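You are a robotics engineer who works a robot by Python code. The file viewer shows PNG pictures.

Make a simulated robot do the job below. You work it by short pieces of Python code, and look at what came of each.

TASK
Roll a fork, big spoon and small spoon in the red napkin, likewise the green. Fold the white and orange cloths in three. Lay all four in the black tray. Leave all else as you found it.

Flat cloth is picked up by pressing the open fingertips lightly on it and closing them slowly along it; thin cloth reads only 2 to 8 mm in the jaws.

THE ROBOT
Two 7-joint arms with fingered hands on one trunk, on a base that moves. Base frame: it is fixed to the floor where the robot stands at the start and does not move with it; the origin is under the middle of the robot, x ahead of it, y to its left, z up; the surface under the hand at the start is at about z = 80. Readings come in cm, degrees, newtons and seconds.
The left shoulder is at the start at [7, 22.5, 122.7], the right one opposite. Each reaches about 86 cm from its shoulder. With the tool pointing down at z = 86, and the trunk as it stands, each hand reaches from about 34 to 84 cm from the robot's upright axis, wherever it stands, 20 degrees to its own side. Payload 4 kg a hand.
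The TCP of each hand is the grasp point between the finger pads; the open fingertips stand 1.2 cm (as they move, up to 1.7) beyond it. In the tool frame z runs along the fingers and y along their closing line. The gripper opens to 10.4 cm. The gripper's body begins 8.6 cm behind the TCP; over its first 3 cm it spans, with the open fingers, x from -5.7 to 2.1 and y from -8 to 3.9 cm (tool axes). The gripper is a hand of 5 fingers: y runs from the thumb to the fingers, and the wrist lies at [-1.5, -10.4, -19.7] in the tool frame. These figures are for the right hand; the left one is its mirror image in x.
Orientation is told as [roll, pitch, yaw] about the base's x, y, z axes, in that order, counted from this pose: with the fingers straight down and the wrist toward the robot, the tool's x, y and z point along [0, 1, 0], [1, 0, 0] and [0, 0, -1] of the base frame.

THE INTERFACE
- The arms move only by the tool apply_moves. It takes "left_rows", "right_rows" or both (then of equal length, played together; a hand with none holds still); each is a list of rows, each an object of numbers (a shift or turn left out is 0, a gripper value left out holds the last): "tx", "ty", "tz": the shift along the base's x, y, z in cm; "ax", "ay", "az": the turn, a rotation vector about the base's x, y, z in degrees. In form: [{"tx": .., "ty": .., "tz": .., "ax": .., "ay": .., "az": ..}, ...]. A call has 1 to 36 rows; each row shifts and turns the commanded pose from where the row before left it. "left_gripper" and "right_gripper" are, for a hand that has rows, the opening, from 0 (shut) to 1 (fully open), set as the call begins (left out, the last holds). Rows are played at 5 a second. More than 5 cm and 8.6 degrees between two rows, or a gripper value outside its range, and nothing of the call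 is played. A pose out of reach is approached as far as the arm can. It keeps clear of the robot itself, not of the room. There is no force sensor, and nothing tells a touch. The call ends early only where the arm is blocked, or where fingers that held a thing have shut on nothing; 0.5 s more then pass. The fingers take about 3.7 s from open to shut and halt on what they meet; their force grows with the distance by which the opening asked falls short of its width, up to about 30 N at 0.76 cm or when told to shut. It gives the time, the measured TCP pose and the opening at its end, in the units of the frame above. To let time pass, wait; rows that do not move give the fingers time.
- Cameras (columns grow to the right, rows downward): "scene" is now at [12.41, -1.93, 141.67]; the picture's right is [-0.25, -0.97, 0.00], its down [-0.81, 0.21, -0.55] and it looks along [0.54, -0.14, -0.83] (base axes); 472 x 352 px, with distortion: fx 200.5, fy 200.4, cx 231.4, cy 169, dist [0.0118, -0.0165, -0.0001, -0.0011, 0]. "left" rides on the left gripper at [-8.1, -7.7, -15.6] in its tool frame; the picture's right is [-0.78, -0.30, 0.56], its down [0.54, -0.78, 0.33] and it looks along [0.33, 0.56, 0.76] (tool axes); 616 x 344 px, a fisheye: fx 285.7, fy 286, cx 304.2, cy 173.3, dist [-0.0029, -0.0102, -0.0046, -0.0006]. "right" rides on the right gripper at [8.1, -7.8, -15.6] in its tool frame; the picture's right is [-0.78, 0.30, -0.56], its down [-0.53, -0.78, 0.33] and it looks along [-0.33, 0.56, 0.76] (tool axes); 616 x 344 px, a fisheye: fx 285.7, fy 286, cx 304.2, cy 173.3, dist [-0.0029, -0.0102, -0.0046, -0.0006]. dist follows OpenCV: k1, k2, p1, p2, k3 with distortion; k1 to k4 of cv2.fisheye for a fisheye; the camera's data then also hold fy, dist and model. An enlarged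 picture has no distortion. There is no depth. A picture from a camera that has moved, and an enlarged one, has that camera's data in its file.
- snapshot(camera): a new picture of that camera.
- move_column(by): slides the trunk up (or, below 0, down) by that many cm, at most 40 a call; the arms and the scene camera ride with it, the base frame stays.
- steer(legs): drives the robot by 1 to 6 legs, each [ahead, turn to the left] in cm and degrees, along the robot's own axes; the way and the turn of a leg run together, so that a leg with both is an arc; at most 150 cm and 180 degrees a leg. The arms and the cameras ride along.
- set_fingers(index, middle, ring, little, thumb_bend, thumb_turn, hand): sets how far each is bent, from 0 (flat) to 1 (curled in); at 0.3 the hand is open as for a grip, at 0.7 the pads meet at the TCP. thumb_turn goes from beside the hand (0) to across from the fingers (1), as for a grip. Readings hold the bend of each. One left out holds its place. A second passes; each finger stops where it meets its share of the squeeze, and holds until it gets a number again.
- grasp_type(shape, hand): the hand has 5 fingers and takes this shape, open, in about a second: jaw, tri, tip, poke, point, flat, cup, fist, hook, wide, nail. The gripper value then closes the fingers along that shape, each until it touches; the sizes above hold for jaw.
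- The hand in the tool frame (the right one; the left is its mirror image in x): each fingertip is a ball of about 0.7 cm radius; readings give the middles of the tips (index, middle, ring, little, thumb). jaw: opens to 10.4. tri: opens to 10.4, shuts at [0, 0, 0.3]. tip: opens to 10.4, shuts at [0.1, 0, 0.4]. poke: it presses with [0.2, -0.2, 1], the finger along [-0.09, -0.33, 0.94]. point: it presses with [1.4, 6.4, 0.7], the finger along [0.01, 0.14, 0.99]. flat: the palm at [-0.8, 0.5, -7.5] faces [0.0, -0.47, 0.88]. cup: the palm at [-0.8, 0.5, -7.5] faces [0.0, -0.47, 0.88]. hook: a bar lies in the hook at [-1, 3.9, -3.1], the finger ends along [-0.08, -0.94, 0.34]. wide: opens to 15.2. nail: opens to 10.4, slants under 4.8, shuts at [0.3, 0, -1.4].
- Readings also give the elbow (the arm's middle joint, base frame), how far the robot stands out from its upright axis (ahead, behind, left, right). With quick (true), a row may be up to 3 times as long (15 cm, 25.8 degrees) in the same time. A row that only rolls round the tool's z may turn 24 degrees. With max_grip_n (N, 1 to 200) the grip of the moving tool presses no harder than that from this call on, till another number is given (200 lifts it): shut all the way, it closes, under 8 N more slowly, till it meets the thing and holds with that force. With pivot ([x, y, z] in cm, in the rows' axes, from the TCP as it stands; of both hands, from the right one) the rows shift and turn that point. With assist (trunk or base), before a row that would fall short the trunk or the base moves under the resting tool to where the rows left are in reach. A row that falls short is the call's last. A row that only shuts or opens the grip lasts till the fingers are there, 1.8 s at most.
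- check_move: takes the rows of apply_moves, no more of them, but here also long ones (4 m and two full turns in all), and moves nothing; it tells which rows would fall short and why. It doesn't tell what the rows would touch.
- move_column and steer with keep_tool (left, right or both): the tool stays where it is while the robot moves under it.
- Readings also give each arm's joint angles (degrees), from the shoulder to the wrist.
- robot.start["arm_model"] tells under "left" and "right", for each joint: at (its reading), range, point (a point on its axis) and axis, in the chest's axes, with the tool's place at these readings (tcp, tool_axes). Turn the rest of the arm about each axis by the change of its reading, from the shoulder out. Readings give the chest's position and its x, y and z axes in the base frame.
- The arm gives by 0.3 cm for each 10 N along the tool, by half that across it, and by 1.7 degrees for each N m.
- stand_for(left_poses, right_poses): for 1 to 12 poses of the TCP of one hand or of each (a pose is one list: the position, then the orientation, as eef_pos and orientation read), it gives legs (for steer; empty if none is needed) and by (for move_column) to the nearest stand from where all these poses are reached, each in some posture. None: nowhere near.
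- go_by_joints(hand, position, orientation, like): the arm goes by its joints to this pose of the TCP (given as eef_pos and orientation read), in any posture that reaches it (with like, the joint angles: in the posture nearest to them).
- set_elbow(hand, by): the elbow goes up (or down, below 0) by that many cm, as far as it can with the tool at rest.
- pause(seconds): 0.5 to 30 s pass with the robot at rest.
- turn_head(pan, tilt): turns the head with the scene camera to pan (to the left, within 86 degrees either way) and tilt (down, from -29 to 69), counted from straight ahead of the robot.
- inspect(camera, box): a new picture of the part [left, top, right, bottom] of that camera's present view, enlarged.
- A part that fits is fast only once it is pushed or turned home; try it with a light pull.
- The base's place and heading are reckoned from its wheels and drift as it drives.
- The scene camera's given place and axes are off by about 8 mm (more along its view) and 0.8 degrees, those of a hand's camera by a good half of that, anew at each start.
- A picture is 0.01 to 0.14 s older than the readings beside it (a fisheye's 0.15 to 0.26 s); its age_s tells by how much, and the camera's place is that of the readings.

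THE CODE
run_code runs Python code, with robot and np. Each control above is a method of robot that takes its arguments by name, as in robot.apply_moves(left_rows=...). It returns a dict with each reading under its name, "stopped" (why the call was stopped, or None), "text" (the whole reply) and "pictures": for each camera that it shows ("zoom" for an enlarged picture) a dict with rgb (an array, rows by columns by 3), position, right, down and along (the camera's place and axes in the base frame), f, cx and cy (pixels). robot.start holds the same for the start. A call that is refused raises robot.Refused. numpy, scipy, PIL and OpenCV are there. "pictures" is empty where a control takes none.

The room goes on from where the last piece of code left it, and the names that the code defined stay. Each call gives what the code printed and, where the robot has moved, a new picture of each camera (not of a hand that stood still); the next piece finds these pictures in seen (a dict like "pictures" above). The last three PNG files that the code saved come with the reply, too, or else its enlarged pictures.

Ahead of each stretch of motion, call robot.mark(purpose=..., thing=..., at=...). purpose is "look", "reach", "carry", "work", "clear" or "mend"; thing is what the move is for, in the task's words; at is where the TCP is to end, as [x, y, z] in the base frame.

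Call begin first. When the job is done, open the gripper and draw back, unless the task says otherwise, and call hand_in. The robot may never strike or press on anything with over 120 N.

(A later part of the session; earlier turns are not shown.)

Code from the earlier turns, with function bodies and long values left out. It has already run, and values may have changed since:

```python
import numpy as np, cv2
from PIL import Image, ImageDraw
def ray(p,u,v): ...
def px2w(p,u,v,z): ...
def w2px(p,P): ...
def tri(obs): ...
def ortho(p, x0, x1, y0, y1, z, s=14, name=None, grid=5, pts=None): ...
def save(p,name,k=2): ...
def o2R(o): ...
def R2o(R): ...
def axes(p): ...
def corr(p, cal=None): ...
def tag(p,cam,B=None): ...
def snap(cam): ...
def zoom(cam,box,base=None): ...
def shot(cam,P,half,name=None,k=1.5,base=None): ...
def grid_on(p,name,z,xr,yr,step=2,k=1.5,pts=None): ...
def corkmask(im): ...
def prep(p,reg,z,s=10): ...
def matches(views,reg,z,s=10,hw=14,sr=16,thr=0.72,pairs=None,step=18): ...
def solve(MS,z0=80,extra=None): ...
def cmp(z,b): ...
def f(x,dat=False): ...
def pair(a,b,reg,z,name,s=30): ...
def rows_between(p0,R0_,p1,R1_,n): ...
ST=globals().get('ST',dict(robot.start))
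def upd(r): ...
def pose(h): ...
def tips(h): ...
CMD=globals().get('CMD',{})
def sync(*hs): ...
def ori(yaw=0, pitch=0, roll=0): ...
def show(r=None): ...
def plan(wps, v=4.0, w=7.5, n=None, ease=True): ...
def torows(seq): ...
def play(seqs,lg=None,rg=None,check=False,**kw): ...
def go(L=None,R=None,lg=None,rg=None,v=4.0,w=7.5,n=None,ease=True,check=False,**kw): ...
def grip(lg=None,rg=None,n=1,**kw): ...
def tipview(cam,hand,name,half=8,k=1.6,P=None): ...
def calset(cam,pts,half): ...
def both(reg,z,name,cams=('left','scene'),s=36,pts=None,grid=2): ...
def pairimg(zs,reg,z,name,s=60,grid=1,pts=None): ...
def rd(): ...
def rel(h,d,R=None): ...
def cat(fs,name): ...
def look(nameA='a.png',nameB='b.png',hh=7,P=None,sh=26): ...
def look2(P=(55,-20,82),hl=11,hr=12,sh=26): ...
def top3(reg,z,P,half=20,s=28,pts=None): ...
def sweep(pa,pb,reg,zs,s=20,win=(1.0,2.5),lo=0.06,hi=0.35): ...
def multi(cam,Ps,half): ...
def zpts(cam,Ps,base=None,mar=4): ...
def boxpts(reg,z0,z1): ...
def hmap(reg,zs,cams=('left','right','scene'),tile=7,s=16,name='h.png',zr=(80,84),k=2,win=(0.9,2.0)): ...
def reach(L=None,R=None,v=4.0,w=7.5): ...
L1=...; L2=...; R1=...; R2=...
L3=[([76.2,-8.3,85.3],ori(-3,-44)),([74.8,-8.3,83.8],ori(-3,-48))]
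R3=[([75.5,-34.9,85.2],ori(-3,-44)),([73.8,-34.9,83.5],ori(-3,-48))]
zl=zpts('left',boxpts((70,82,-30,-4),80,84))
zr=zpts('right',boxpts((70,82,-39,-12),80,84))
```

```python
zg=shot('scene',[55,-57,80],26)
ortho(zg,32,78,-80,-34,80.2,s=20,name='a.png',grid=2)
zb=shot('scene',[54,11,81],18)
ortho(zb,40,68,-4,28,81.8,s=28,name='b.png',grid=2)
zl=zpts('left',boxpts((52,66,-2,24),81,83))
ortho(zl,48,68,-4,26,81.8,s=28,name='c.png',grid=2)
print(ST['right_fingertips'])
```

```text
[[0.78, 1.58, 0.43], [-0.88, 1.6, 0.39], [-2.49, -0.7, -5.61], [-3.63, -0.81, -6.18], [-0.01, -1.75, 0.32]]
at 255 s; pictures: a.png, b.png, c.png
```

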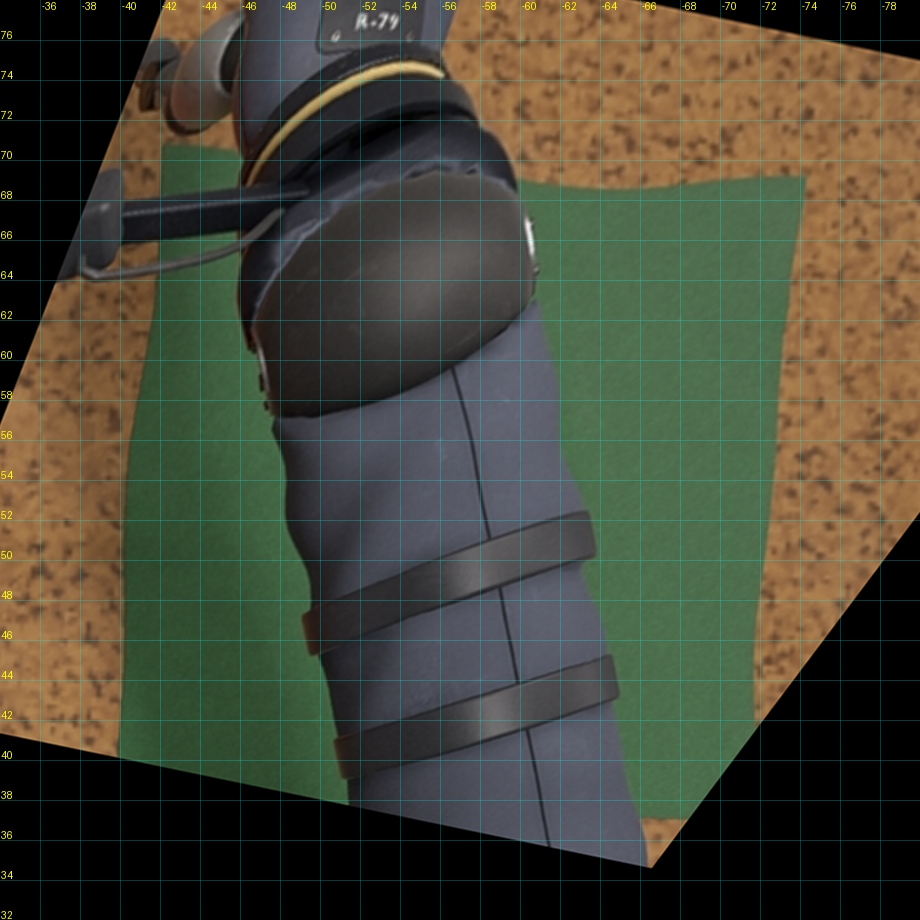

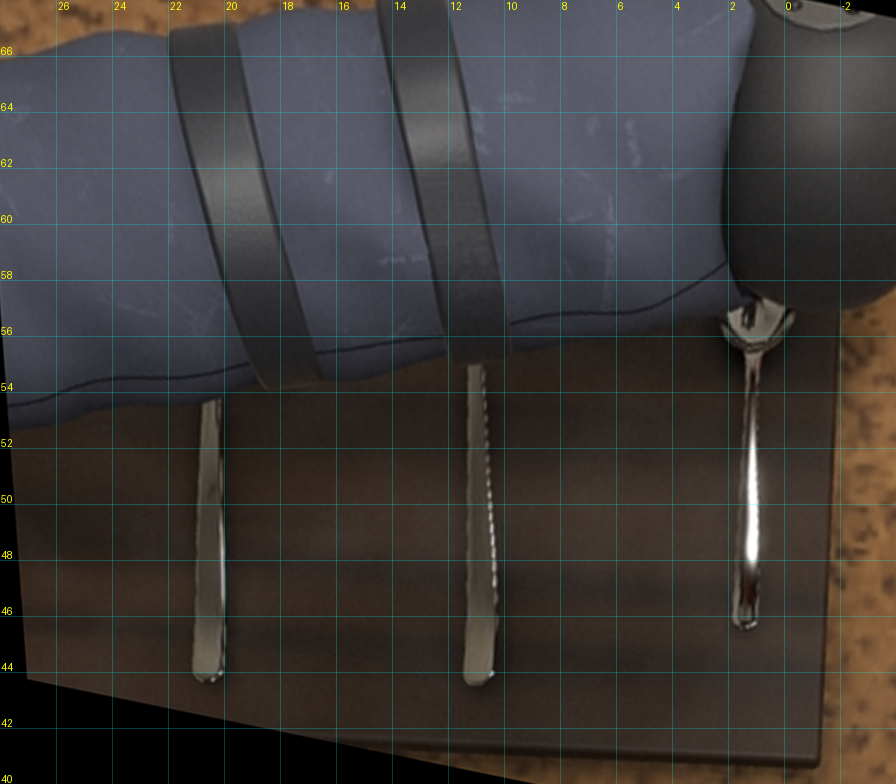

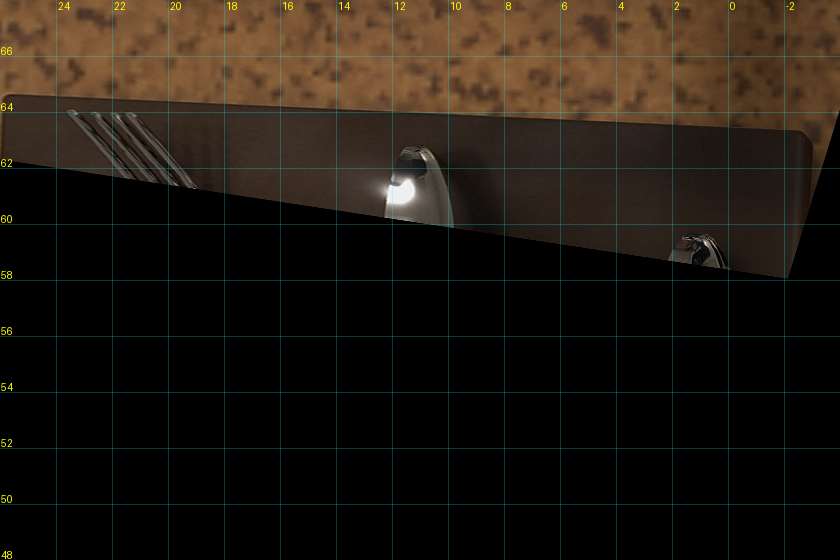

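```python
Rk=ori(88.5,0)
Lw=[([58,18,98],ori(-3,-18)),([43,44,102],ori(0,-5))]
Rw=[([61,-14,93],ori(40,-15)),([55.3,11.1,86],Rk)]
reach(Lw,Rw,4.5,8)
def chain(h,wps):
    seq=[CMD[h]]+[(np.array(p,float),R) for p,R in wps]
    t=robot.check_move(**{h+'_rows':torows(seq)})['text'];print(t[:500]);return 'every row is in reach' in t
chain('right',[([61,-14,93],ori(40,-15)),([55.3,11.1,86],Rk),([55.3,11.1,81.4],Rk),([55,5,90],Rk),([53,-30,90],ori(40)),([51.5,-59,81],ori(-3.3)),([53,-30,90],ori(40)),([55,20.6,86],Rk),([55,20.6,80.8],Rk)])
```

```text
14 rows ok
right hand would fall short: row 2, 3, 4, 5, 8, 9 (row 2: the arm would meet the other arm; short by 14.6 cm and 27.0 degrees; the last pose is in reach with the trunk moved by -5.0 cm; with assist the robot looks for a place from which the rows are in reach)
right fingertips at the last pose, as now bent (base frame): [[54.3, 22.2, 80.4], [56.0, 22.2, 80.4], [57.5, 19.8, 86.4], [58.6, 19.7, 87.0], [55.0, 18.9, 80.5]]
at 255 s; pictures: scene
```

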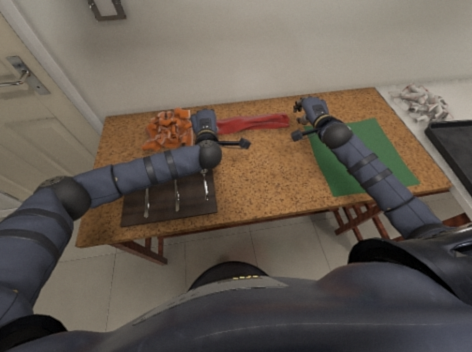

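```python
robot.mark(purpose='reach',thing='big spoon',at=[55.3,11.1,85])
upd(robot.grasp_type(shape='nail',hand='right'))
Rw=[([61,-14,93],ori(40,-15)),([55.3,11.1,85],Rk)]
go(L=Lw,R=Rw,rg=0.16,v=4.5,w=8)
rd();show();print(tips('right').round(2))
zr=zpts('right',boxpts((43,64,6,16),81,83));zs_=shot('scene',[54,11,81],14)
ortho(zr,42,66,5,17,82.5,s=36,name='l.png',grid=1,pts=tips('right')[[0,4]]);ortho(zs_,42,66,5,17,82.5,s=36,name='r.png',grid=1,pts=tips('right')[[0,4]])
cat(['l.png','r.png'],'a.png')
_=tipview('right','right','b.png',5,P=[55.3,11.1,83])
```

```text
left [42.93, 44.05, 102.08] [0.1, -4.8, -0.1] w 1.82 err [-0.07  0.05  0.08] elbow [2.0, 52.5, 130.1] q [60.4, 118.4, -74.7, 134.5, 71.0, -34.0, 30.8]
right [55.34, 11.12, 84.97] [-0.2, 0.0, 88.6] w 1.65 err [ 0.04  0.02 -0.03] elbow [40.6, -26.0, 103.2] q [52.3, 9.6, -68.7, 80.5, 68.5, -62.2, -30.2]
t 258.8 base [6.99, -0.17, 0.1] chest z 122.73
[[55.06 12.74 86.3 ]
 [56.12 10.67 89.64]
 [57.78 10.34 90.5 ]
 [58.93 10.22 91.16]
 [55.08  9.5  86.52]]
at 259 s; pictures: scene, right, left, r.png, a.png, b.png
```

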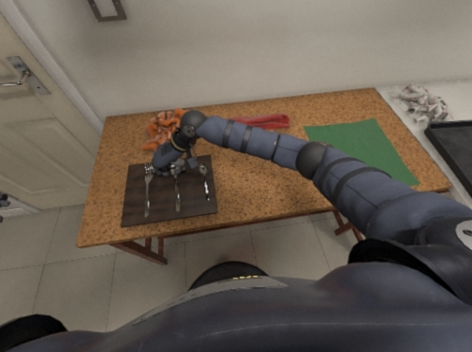

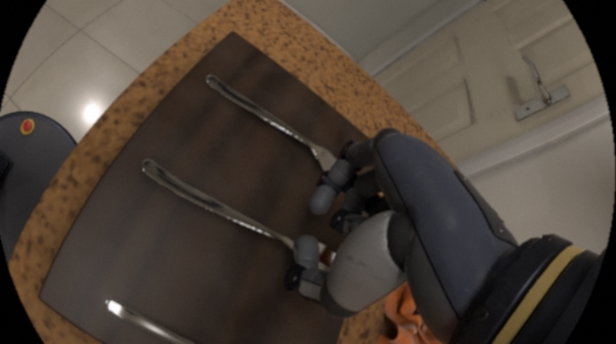

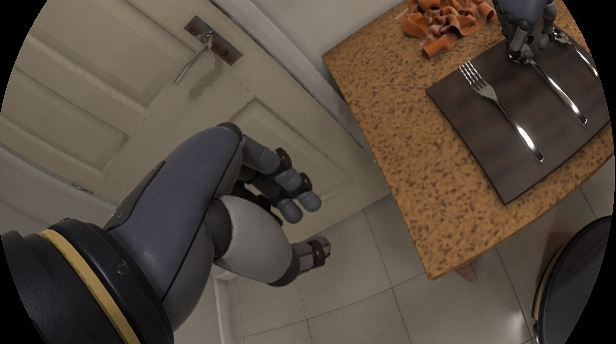

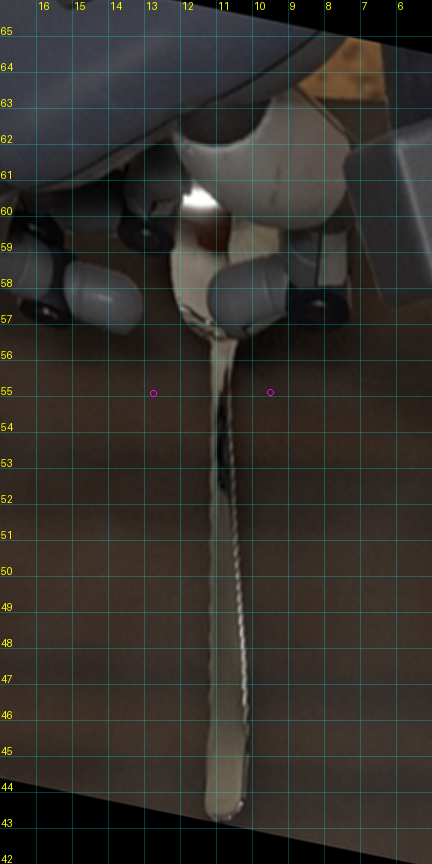

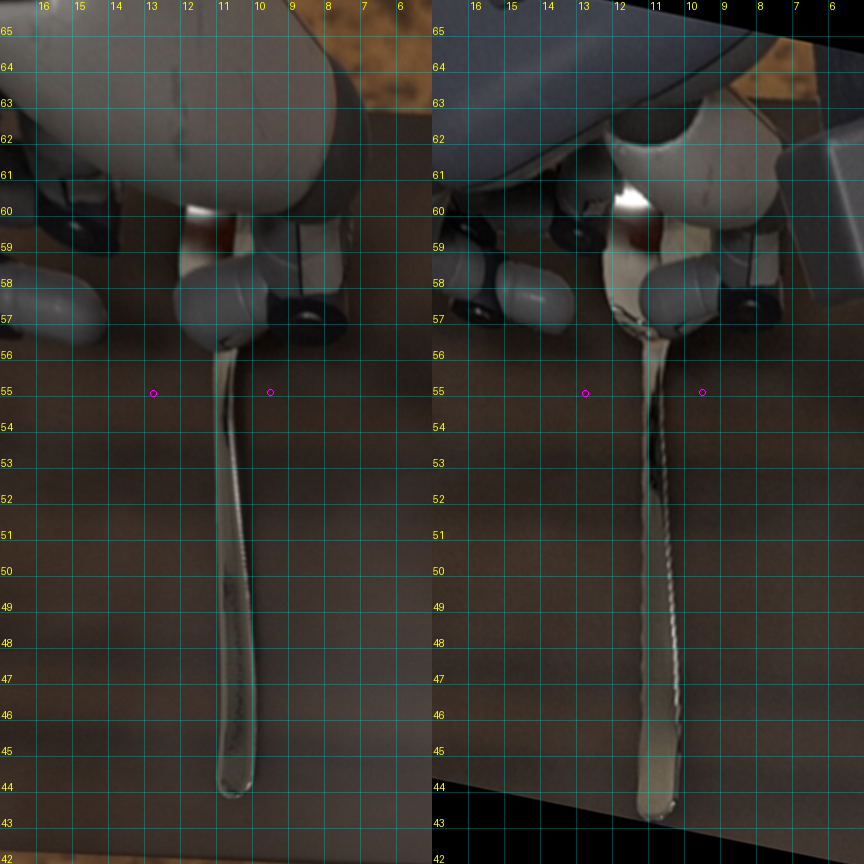

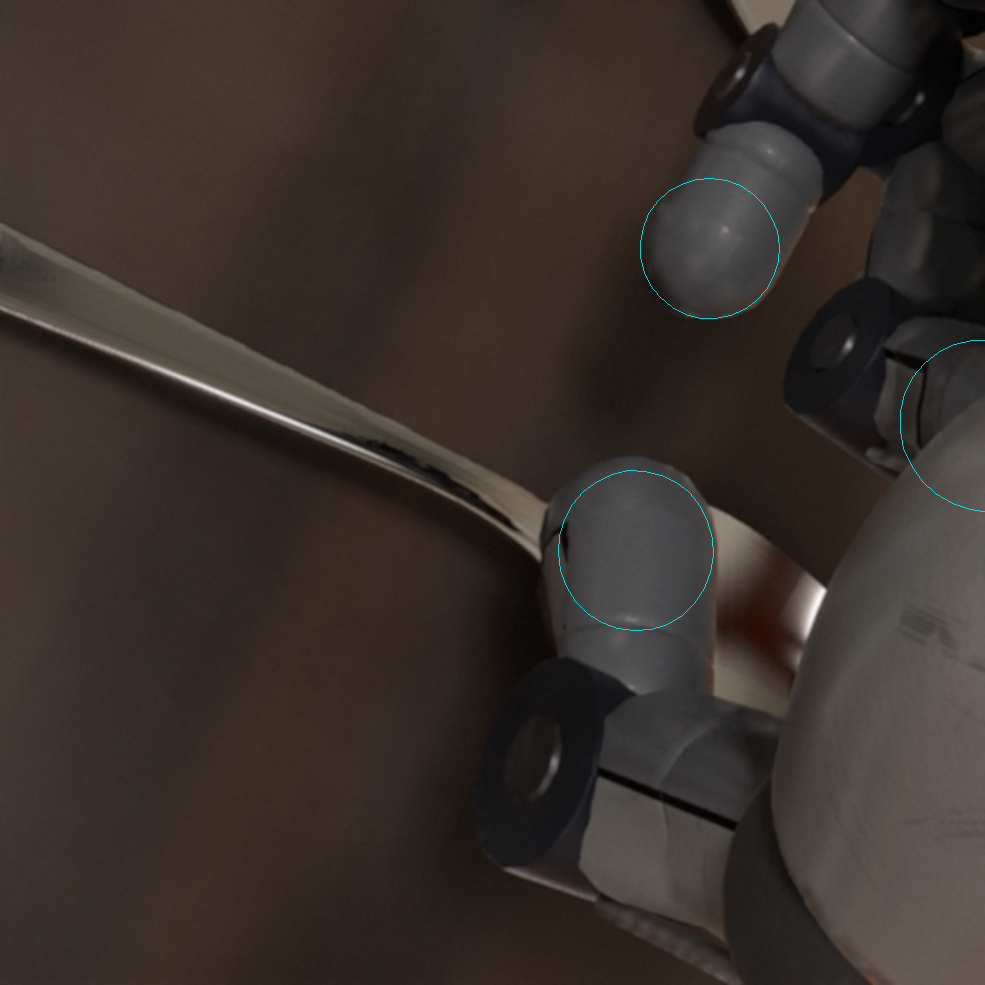

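```python
robot.mark(purpose='reach',thing='big spoon',at=[55.3,10.95,81.35])
go(R=[([55.3,10.95,83],Rk),([55.3,10.95,81.35],Rk)],v=1.3)
grip(rg=0,max_grip_n=5)
show();print(tips('right')[[0,4]].round(2))
robot.mark(purpose='carry',thing='big spoon',at=[55.3,10.95,85])
go(R=[([55.3,10.95,84.6],Rk)],v=0.8,ease=False)
rd();show()
zr=zpts('right',boxpts((43,64,6,16),81,86));save(zr,'a.png',1.4)
_=shot('left',[54,11,84],13,'b.png',1.4)
```

```text
left [42.88, 44.06, 102.07] [0.2, -4.7, 0.0] w 1.82 err [-0.12  0.06  0.07] elbow [2.0, 52.5, 130.1] q [60.4, 118.3, -74.7, 134.5, 70.9, -34.1, 30.9]
right [55.32, 10.93, 81.33] [-0.2, -0.1, 88.5] w 0.14 err [ 0.02 -0.02 -0.02] elbow [39.6, -25.7, 101.9] q [49.4, 9.1, -69.5, 76.6, 67.9, -58.8, -34.0]
t 261.2 base [6.99, -0.17, 0.1] chest z 122.73
[[54.79 11.49 82.7 ]
 [54.99  9.99 82.95]]
left [42.9, 44.07, 102.06] [0.2, -4.7, 0.0] w 1.82 err [-0.1   0.07  0.06] elbow [2.0, 52.5, 130.1] q [60.4, 118.3, -74.7, 134.5, 70.9, -34.1, 30.9]
right [55.31, 10.94, 84.59] [-0.2, -0.1, 88.5] w 0.0 err [ 0.01 -0.01 -0.01] elbow [40.4, -26.1, 102.9] q [51.6, 9.8, -68.4, 80.5, 68.2, -62.0, -30.7]
t 262.7 base [6.99, -0.17, 0.1] chest z 122.73
at 263 s; pictures: scene, right, a.png, b.png
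```

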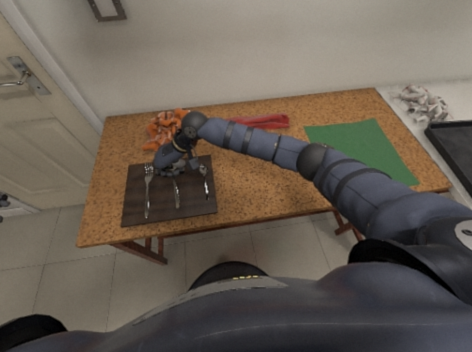

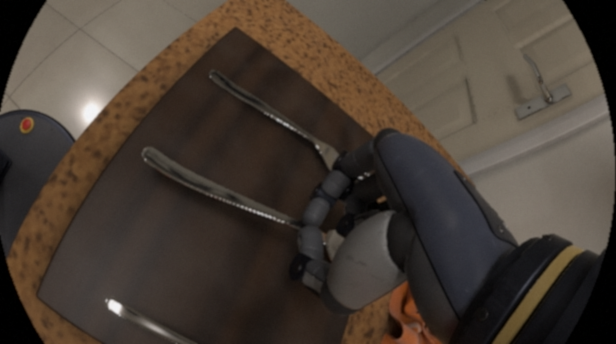

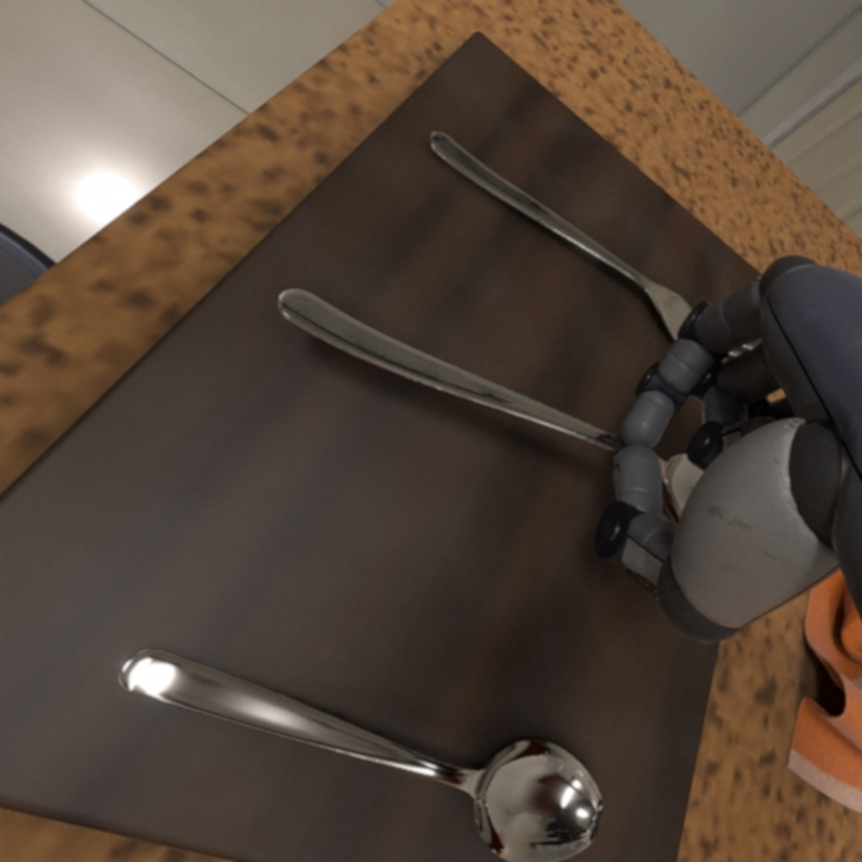

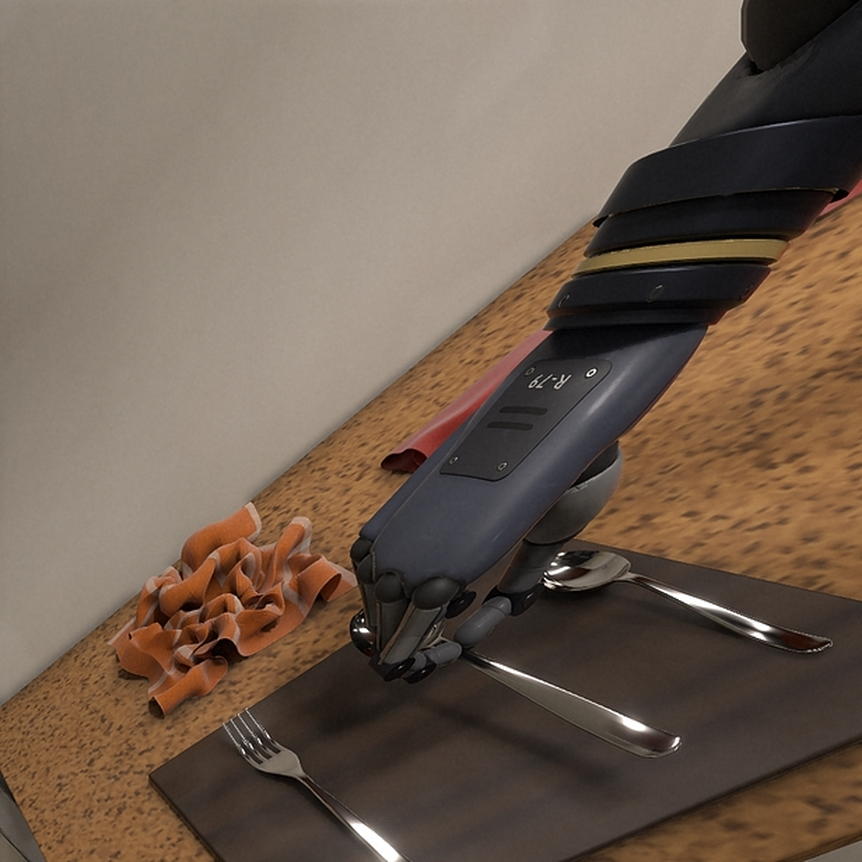

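```python
zl=_
P,res=tri([(zr,288/1.4,303/1.4),(zl,672/1.4,741/1.4)]);print(P,res)
p,R=pose('right');print('in tool',R.T@(P-p))
```

```text
[44.06135655 10.18977507 84.18982393] [0.06 0.06]
in tool [11.22647234 -1.04511986  0.35916709]
at 263 s; pictures: none, as the robot has not moved
```

```python
Rg=ori(-7.5,0)
W=[([55,4,87.5],ori(80)),([53.3,-26,88.5],ori(36)),([51.8,-55,85],ori(-4)),([51.75,-58.9,82.2],Rg,2.2)]
if reach(R=W,v=4.2):
    robot.mark(purpose='carry',thing='big spoon',at=[51.75,-58.9,80.8])
    go(R=W,v=4.2)
    rd();show()
    zr=zpts('right',boxpts((46,57,-68,-45),80,84));zs_=shot('scene',[53,-57,80],24)
    ortho(zr,44,60,-70,-44,82.7,s=30,name='a.png',grid=1,pts=tips('right')[[0,4]]);ortho(zs_,34,74,-78,-36,80.3,s=22,name='b.png',grid=2)
```

```text
20 rows ok
left [42.89, 44.03, 102.05] [0.2, -4.7, 0.0] w 1.82 err [-0.11  0.03  0.05] elbow [2.0, 52.5, 130.0] q [60.4, 118.4, -74.4, 134.5, 71.2, -34.2, 30.7]
right [51.75, -58.94, 82.15] [-0.3, 0.1, -7.3] w 0.0 err [ 0.   -0.04 -0.05] elbow [16.3, -55.3, 120.0] q [15.4, 87.5, -51.2, 84.8, 83.1, -17.5, 9.9]
t 267.2 base [6.99, -0.17, 0.1] chest z 122.59
at 267 s; pictures: scene, right, a.png, b.png
```

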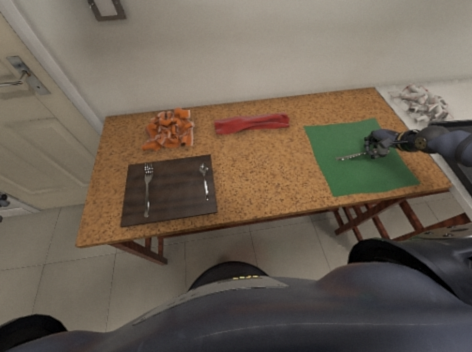

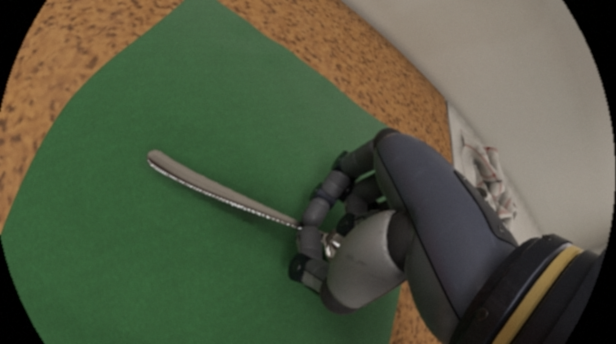

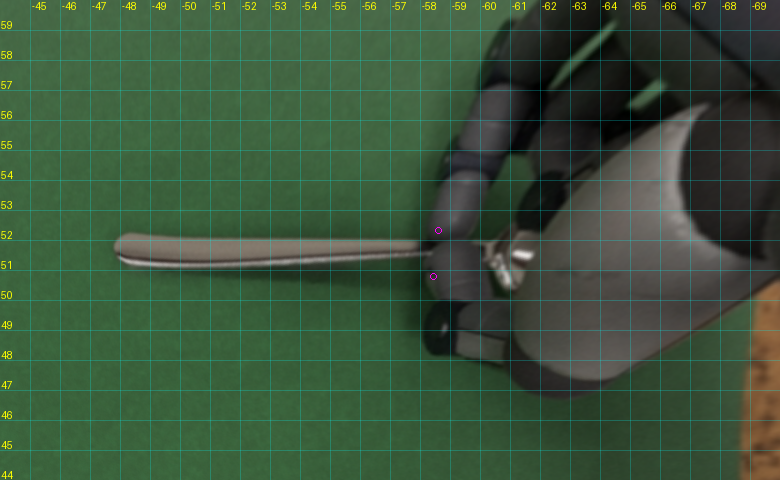

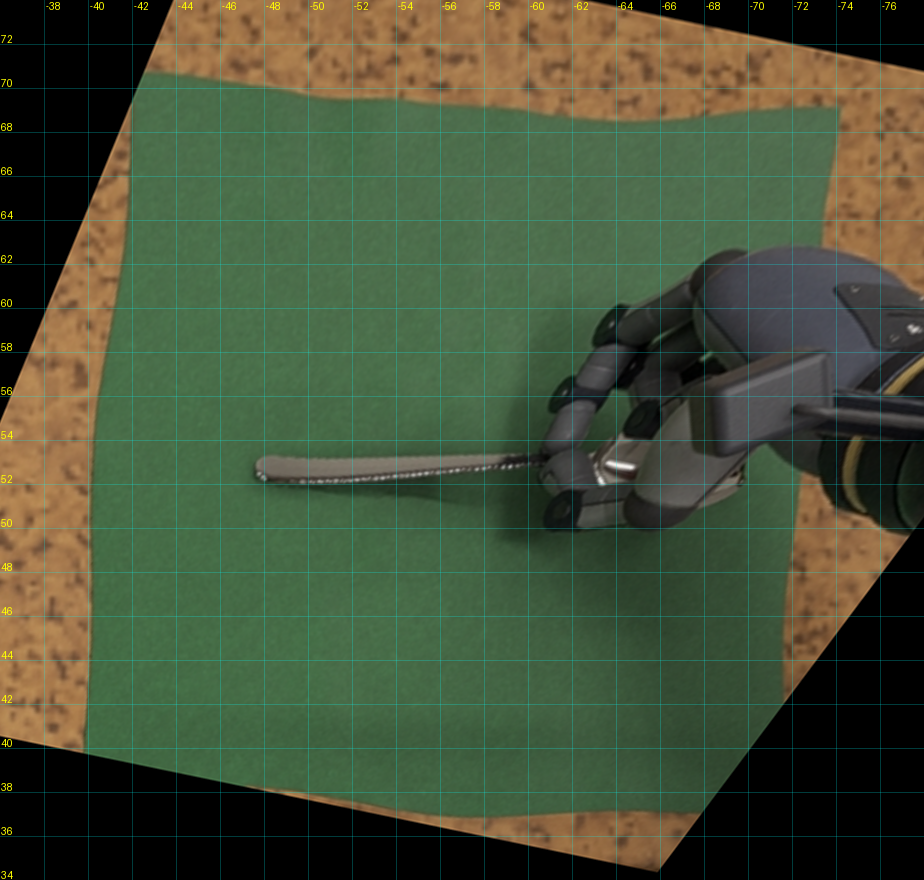

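```python
Rg=ori(-6.5,0)
go(R=[([51.4,-58.4,81.5],Rg),([51.35,-58.35,80.75],Rg)],v=0.7)
robot.mark(purpose='clear',thing='big spoon',at=[51.4,-57.5,85])
grip(rg=0.17)
W=[([51.4,-58.0,84],Rg,2.2),([52,-50,88],ori(5)),([53.5,-15,89],ori(52)),([54.9,17,86.5],ori(86)),([54.9,20.7,84.6],Rk,2.5)]
ok=reach(R=W,v=4.6,w=8)
if ok:
    robot.mark(purpose='reach',thing='fork',at=[54.9,20.7,84.6])
    go(R=W,rg=0.16,v=4.6,w=8)
    rd();show()
    zr=zpts('right',boxpts((43,64,16,25),81,83));zl=shot('left',[54,20,82],11)
    ortho(zr,42,66,15,27,82.0,s=36,name='l.png',grid=1,pts=tips('right')[[0,4]]);ortho(zl,42,66,15,27,82.0,s=36,name='r.png',grid=1,pts=tips('right')[[0,4]])
    cat(['l.png','r.png'],'a.png')
    zs_=shot('scene',[52,-57,80],14);ortho(zs_,44,60,-70,-44,81.2,s=30,name='b.png',grid=1);Image.open('a.png').save('c.png')
```

```text
24 rows ok
left [42.9, 44.06, 102.04] [0.2, -4.7, 0.0] w 1.82 err [-0.1   0.06  0.04] elbow [2.0, 52.51, 129.9] q [60.4, 118.4, -74.3, 134.5, 71.4, -34.3, 30.7]
right [55.0, 20.66, 84.57] [-0.4, 0.2, 88.5] w 1.67 err [ 0.1  -0.04 -0.03] elbow [42.0, -17.4, 105.4] q [57.4, -5.2, -75.5, 64.9, 69.1, -56.7, -27.5]
t 274.8 base [6.99, -0.17, 0.1] chest z 122.53
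at 275 s; pictures: scene, right, a.png, b.png, c.png
```

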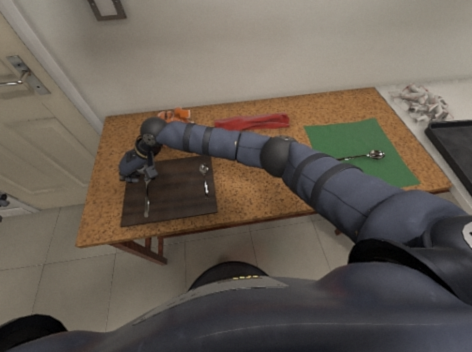

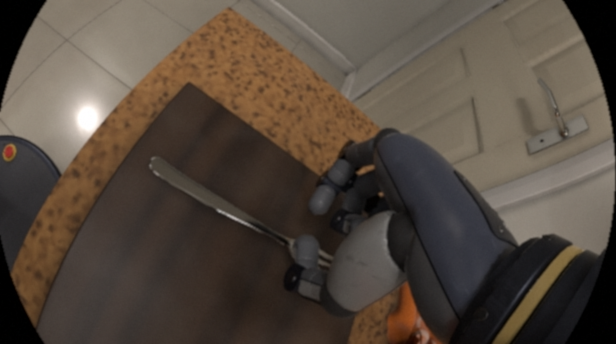

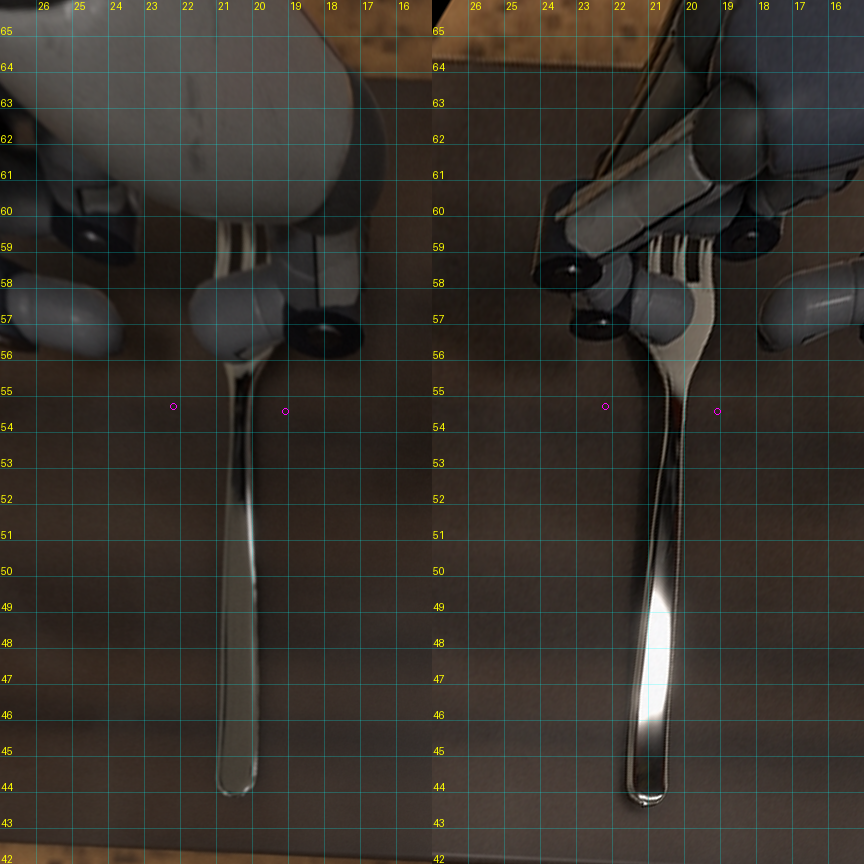

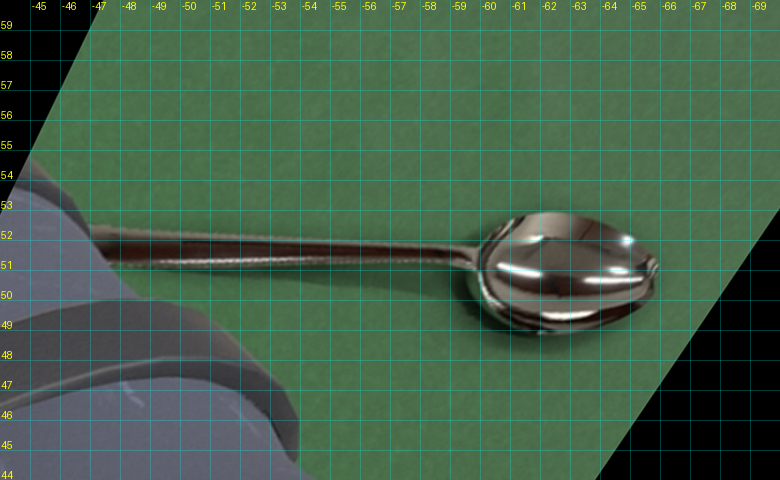

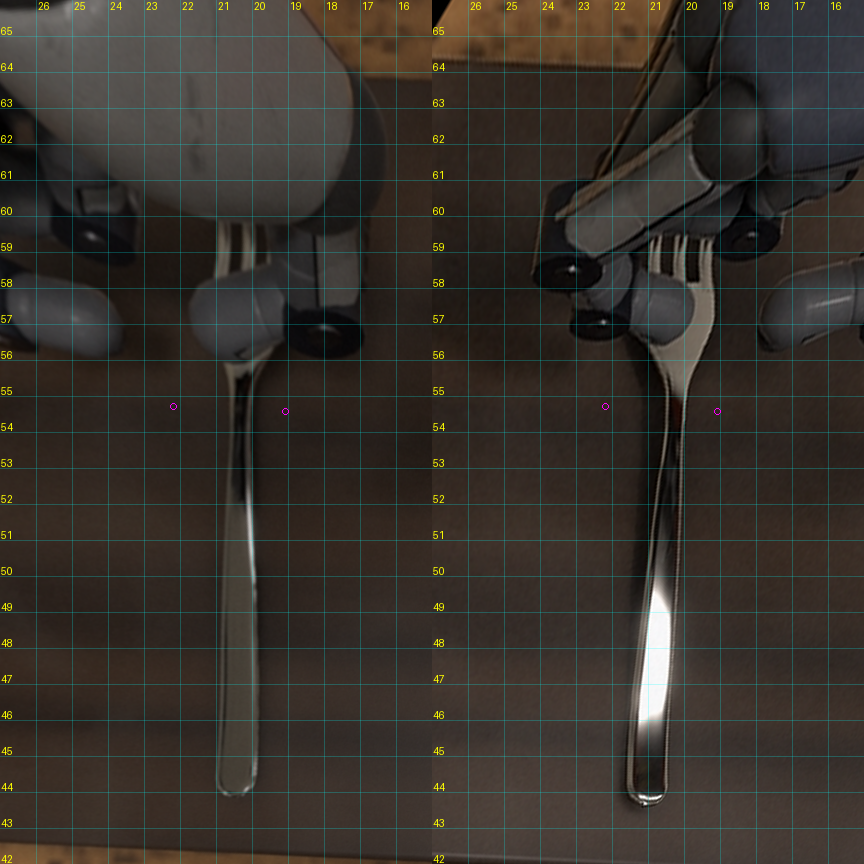

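```python
robot.mark(purpose='reach',thing='fork',at=[54.95,20.53,80.85])
go(R=[([54.95,20.53,82.6],Rk),([54.95,20.53,80.85],Rk)],v=1.3)
grip(rg=0,max_grip_n=5)
show();print(tips('right')[[0,4]].round(2))
robot.mark(purpose='carry',thing='fork',at=[50.8,-58.5,81.5])
go(R=[([54.95,20.53,84.1],Rk)],v=0.8,ease=False)
rd();show()
zr=zpts('right',boxpts((43,64,16,25),81,86));save(zr,'a.png',1.4)
zl=shot('left',[54,20,84],12,'b.png',1.4)
```

```text
left [42.89, 44.06, 102.04] [0.2, -4.7, 0.0] w 1.82 err [-0.11  0.06  0.04] elbow [2.0, 52.51, 129.9] q [60.4, 118.4, -74.3, 134.5, 71.4, -34.3, 30.7]
right [54.98, 20.51, 80.82] [-0.4, 0.2, 88.5] w 0.27 err [ 0.03 -0.02 -0.03] elbow [42.4, -17.3, 106.1] q [59.6, -5.4, -85.2, 60.2, 76.9, -48.0, -29.6]
t 277.2 base [6.99, -0.17, 0.1] chest z 122.53
[[54.63 21.08 82.23]
 [54.65 19.45 82.43]]
left [42.9, 44.07, 102.03] [0.1, -4.7, 0.0] w 1.82 err [-0.1   0.07  0.03] elbow [2.0, 52.51, 129.9] q [60.4, 118.4, -74.3, 134.5, 71.4, -34.3, 30.7]
right [54.99, 20.52, 84.03] [-0.4, 0.2, 88.5] w 0.0 err [ 0.04 -0.01 -0.07] elbow [43.2, -18.0, 107.4] q [62.2, -4.1, -84.0, 64.6, 76.4, -50.8, -25.8]
t 278.7 base [6.99, -0.17, 0.1] chest z 122.53
at 279 s; pictures: scene, right, a.png, b.png
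```

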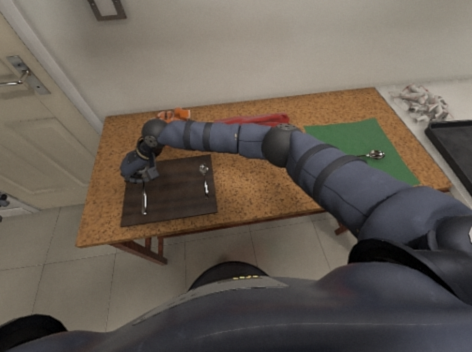

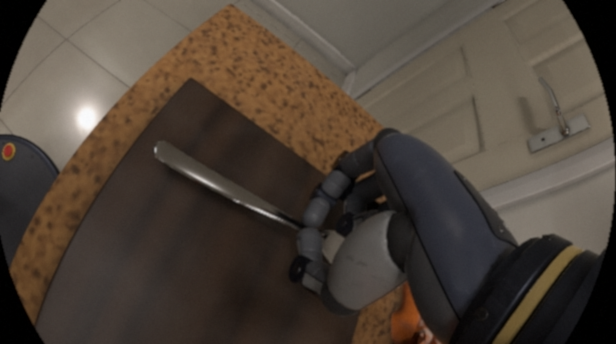

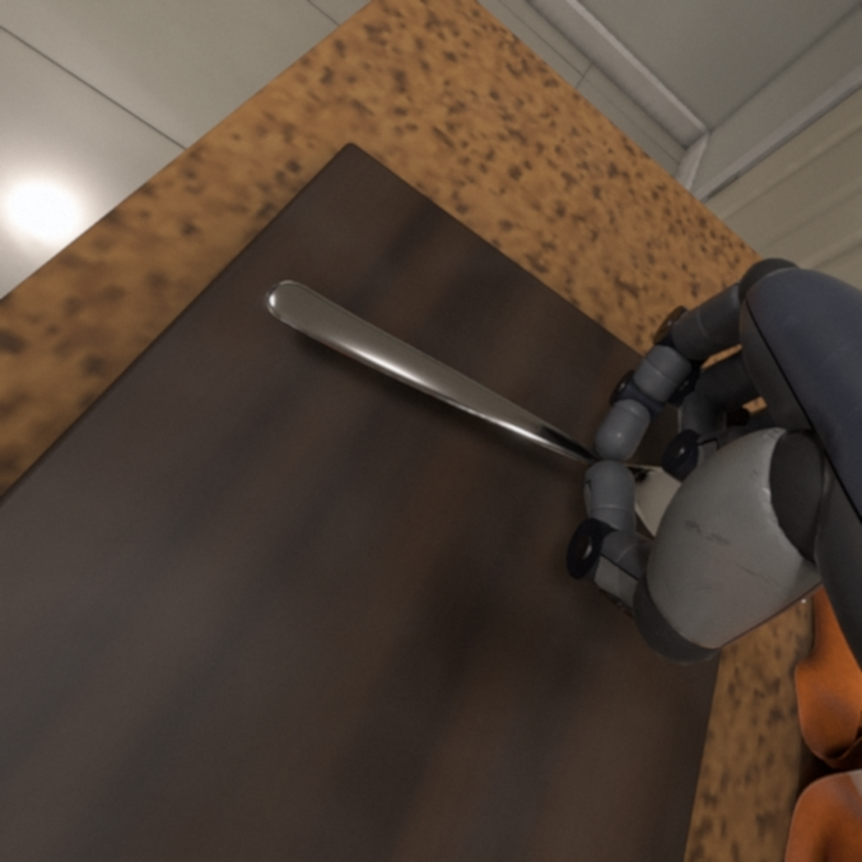

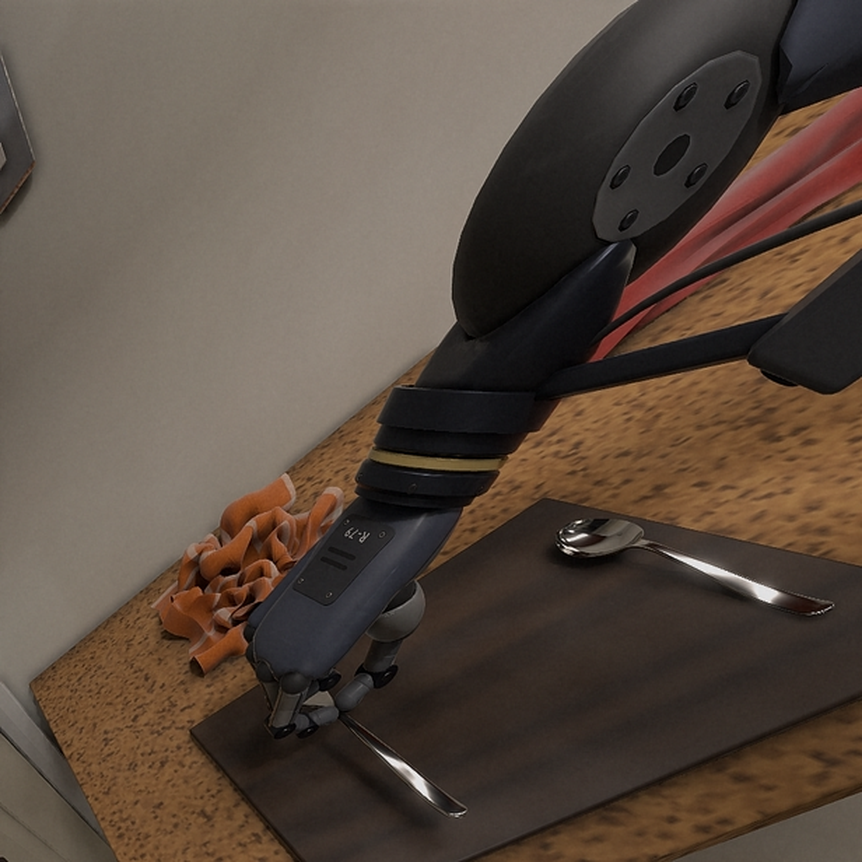

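```python
P,res=tri([(zr,276/1.4,296/1.4),(zl,460/1.4,813/1.4)]);print(P,res)
p,R=pose('right');q=R.T@(P-p);print('in tool',q)
ang=np.degrees(np.arctan2(-(q[1]+0.25),q[0]-0.35));print('skew',ang)
Rg=ori(1.0-ang,0)
W=[([55,13,87.5],ori(84)),([53,-22,89],ori(42)),([51,-54,86.5],ori(3)),([50.8,-58.5,83.4],Rg,2.2)]
if reach(R=W,v=4.2):
    go(R=W,v=4.2)
    rd();show()
    zr=zpts('right',boxpts((46,57,-68,-45),80,84));zs_=shot('scene',[52,-58,81],14)
    save(zr,'a.png',1.4);save(zs_,'b.png',1.6)
    ortho(zr,44,60,-70,-44,82.5,s=30,name='c.png',grid=1,pts=tips('right')[[0,4]])
```

```text
[44.07545905 20.4618123  83.57457792] [0.05 0.05]
in tool [10.91219956 -0.34228532  0.38044802]
skew 0.5005988583457551
22 rows ok
left [42.89, 44.03, 102.05] [0.2, -4.7, 0.0] w 1.82 err [-0.11  0.03  0.05] elbow [2.0, 52.51, 129.9] q [60.4, 118.5, -74.2, 134.5, 71.5, -34.3, 30.6]
right [50.89, -58.64, 83.35] [-0.5, 0.0, 0.5] w 0.0 err [ 0.09 -0.14 -0.05] elbow [15.8, -55.4, 121.4] q [41.8, 90.2, -78.5, 85.2, 106.1, -17.0, -17.3]
t 283.6 base [6.99, -0.17, 0.1] chest z 122.49
at 284 s; pictures: scene, right, a.png, b.png, c.png
```

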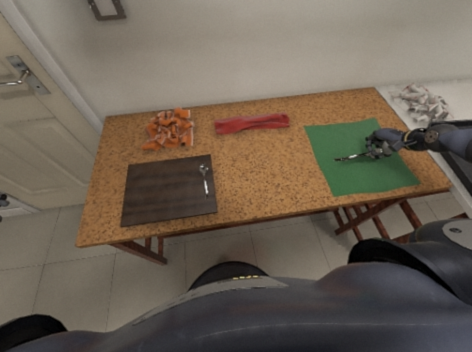

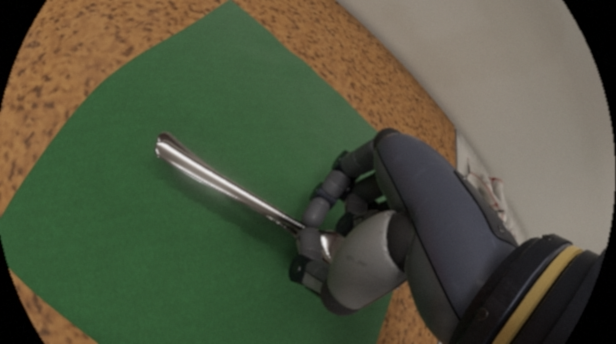

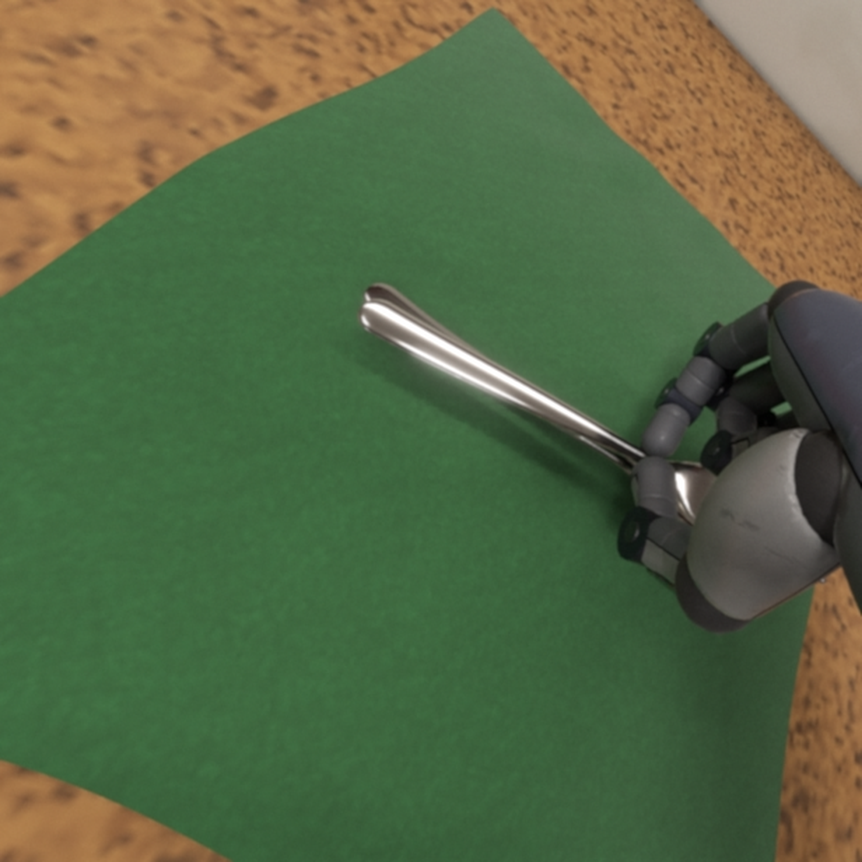

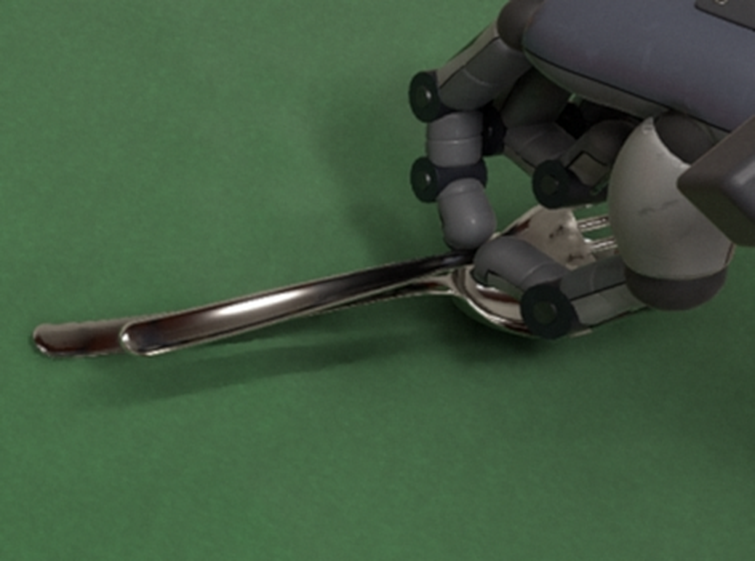

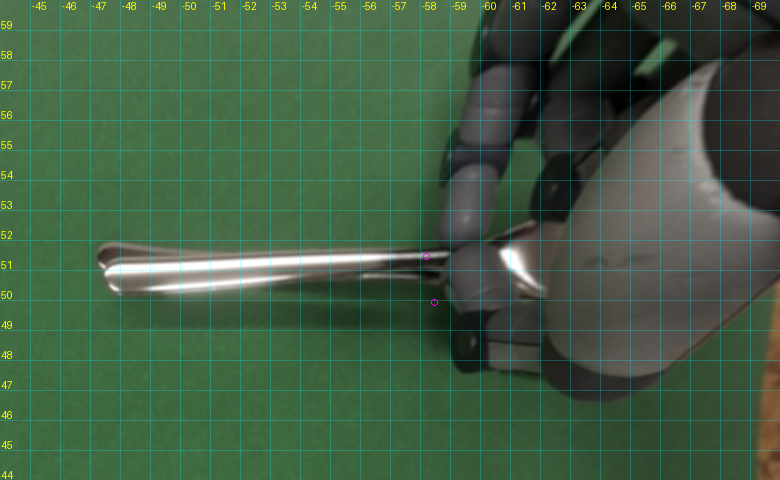

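```python
go(R=[([50.65,-58.4,81.45],Rg)],v=0.7)
robot.mark(purpose='clear',thing='fork',at=[50.7,-58,85])
grip(rg=0.15)
W=[([50.7,-58.0,84.6],Rg,2.2),([51.5,-50,88],ori(8)),([53,-24,88.5],ori(52)),([54.4,-2,86.5],ori(86)),([54.4,1.3,84.6],Rk,2.5)]
if reach(R=W,v=4.6,w=8):
    robot.mark(purpose='reach',thing='small spoon',at=[54.4,1.3,84.6])
    go(R=W,rg=0.16,v=4.6,w=8)
    rd();show()
    zr=zpts('right',boxpts((44,62,-3,5),81,83));zl=shot('scene',[53,1,82],10)
    ortho(zr,44,62,-4,6,82.15,s=40,name='l.png',grid=1,pts=tips('right')[[0,4]]);ortho(zl,44,62,-4,6,82.15,s=40,name='r.png',grid=1,pts=tips('right')[[0,4]])
    cat(['l.png','r.png'],'a.png')
    zs_=shot('scene',[52,-57,80],14);ortho(zs_,44,60,-70,-44,81.5,s=30,name='b.png',grid=1);Image.open('a.png').save('c.png')
```

```text
19 rows ok
left [42.89, 44.05, 102.04] [0.2, -4.7, 0.0] w 1.82 err [-0.11  0.05  0.04] elbow [2.0, 52.5, 130.0] q [60.4, 118.4, -74.5, 134.5, 71.1, -34.1, 30.8]
right [54.47, 1.26, 84.59] [-0.1, -0.3, 88.4] w 1.63 err [ 0.07 -0.04 -0.01] elbow [40.5, -36.2, 108.1] q [60.5, 28.2, -82.3, 92.4, 82.6, -51.3, -31.9]
t 290.5 base [6.99, -0.17, 0.1] chest z 122.62
at 290 s; pictures: scene, right, a.png, b.png, c.png
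```

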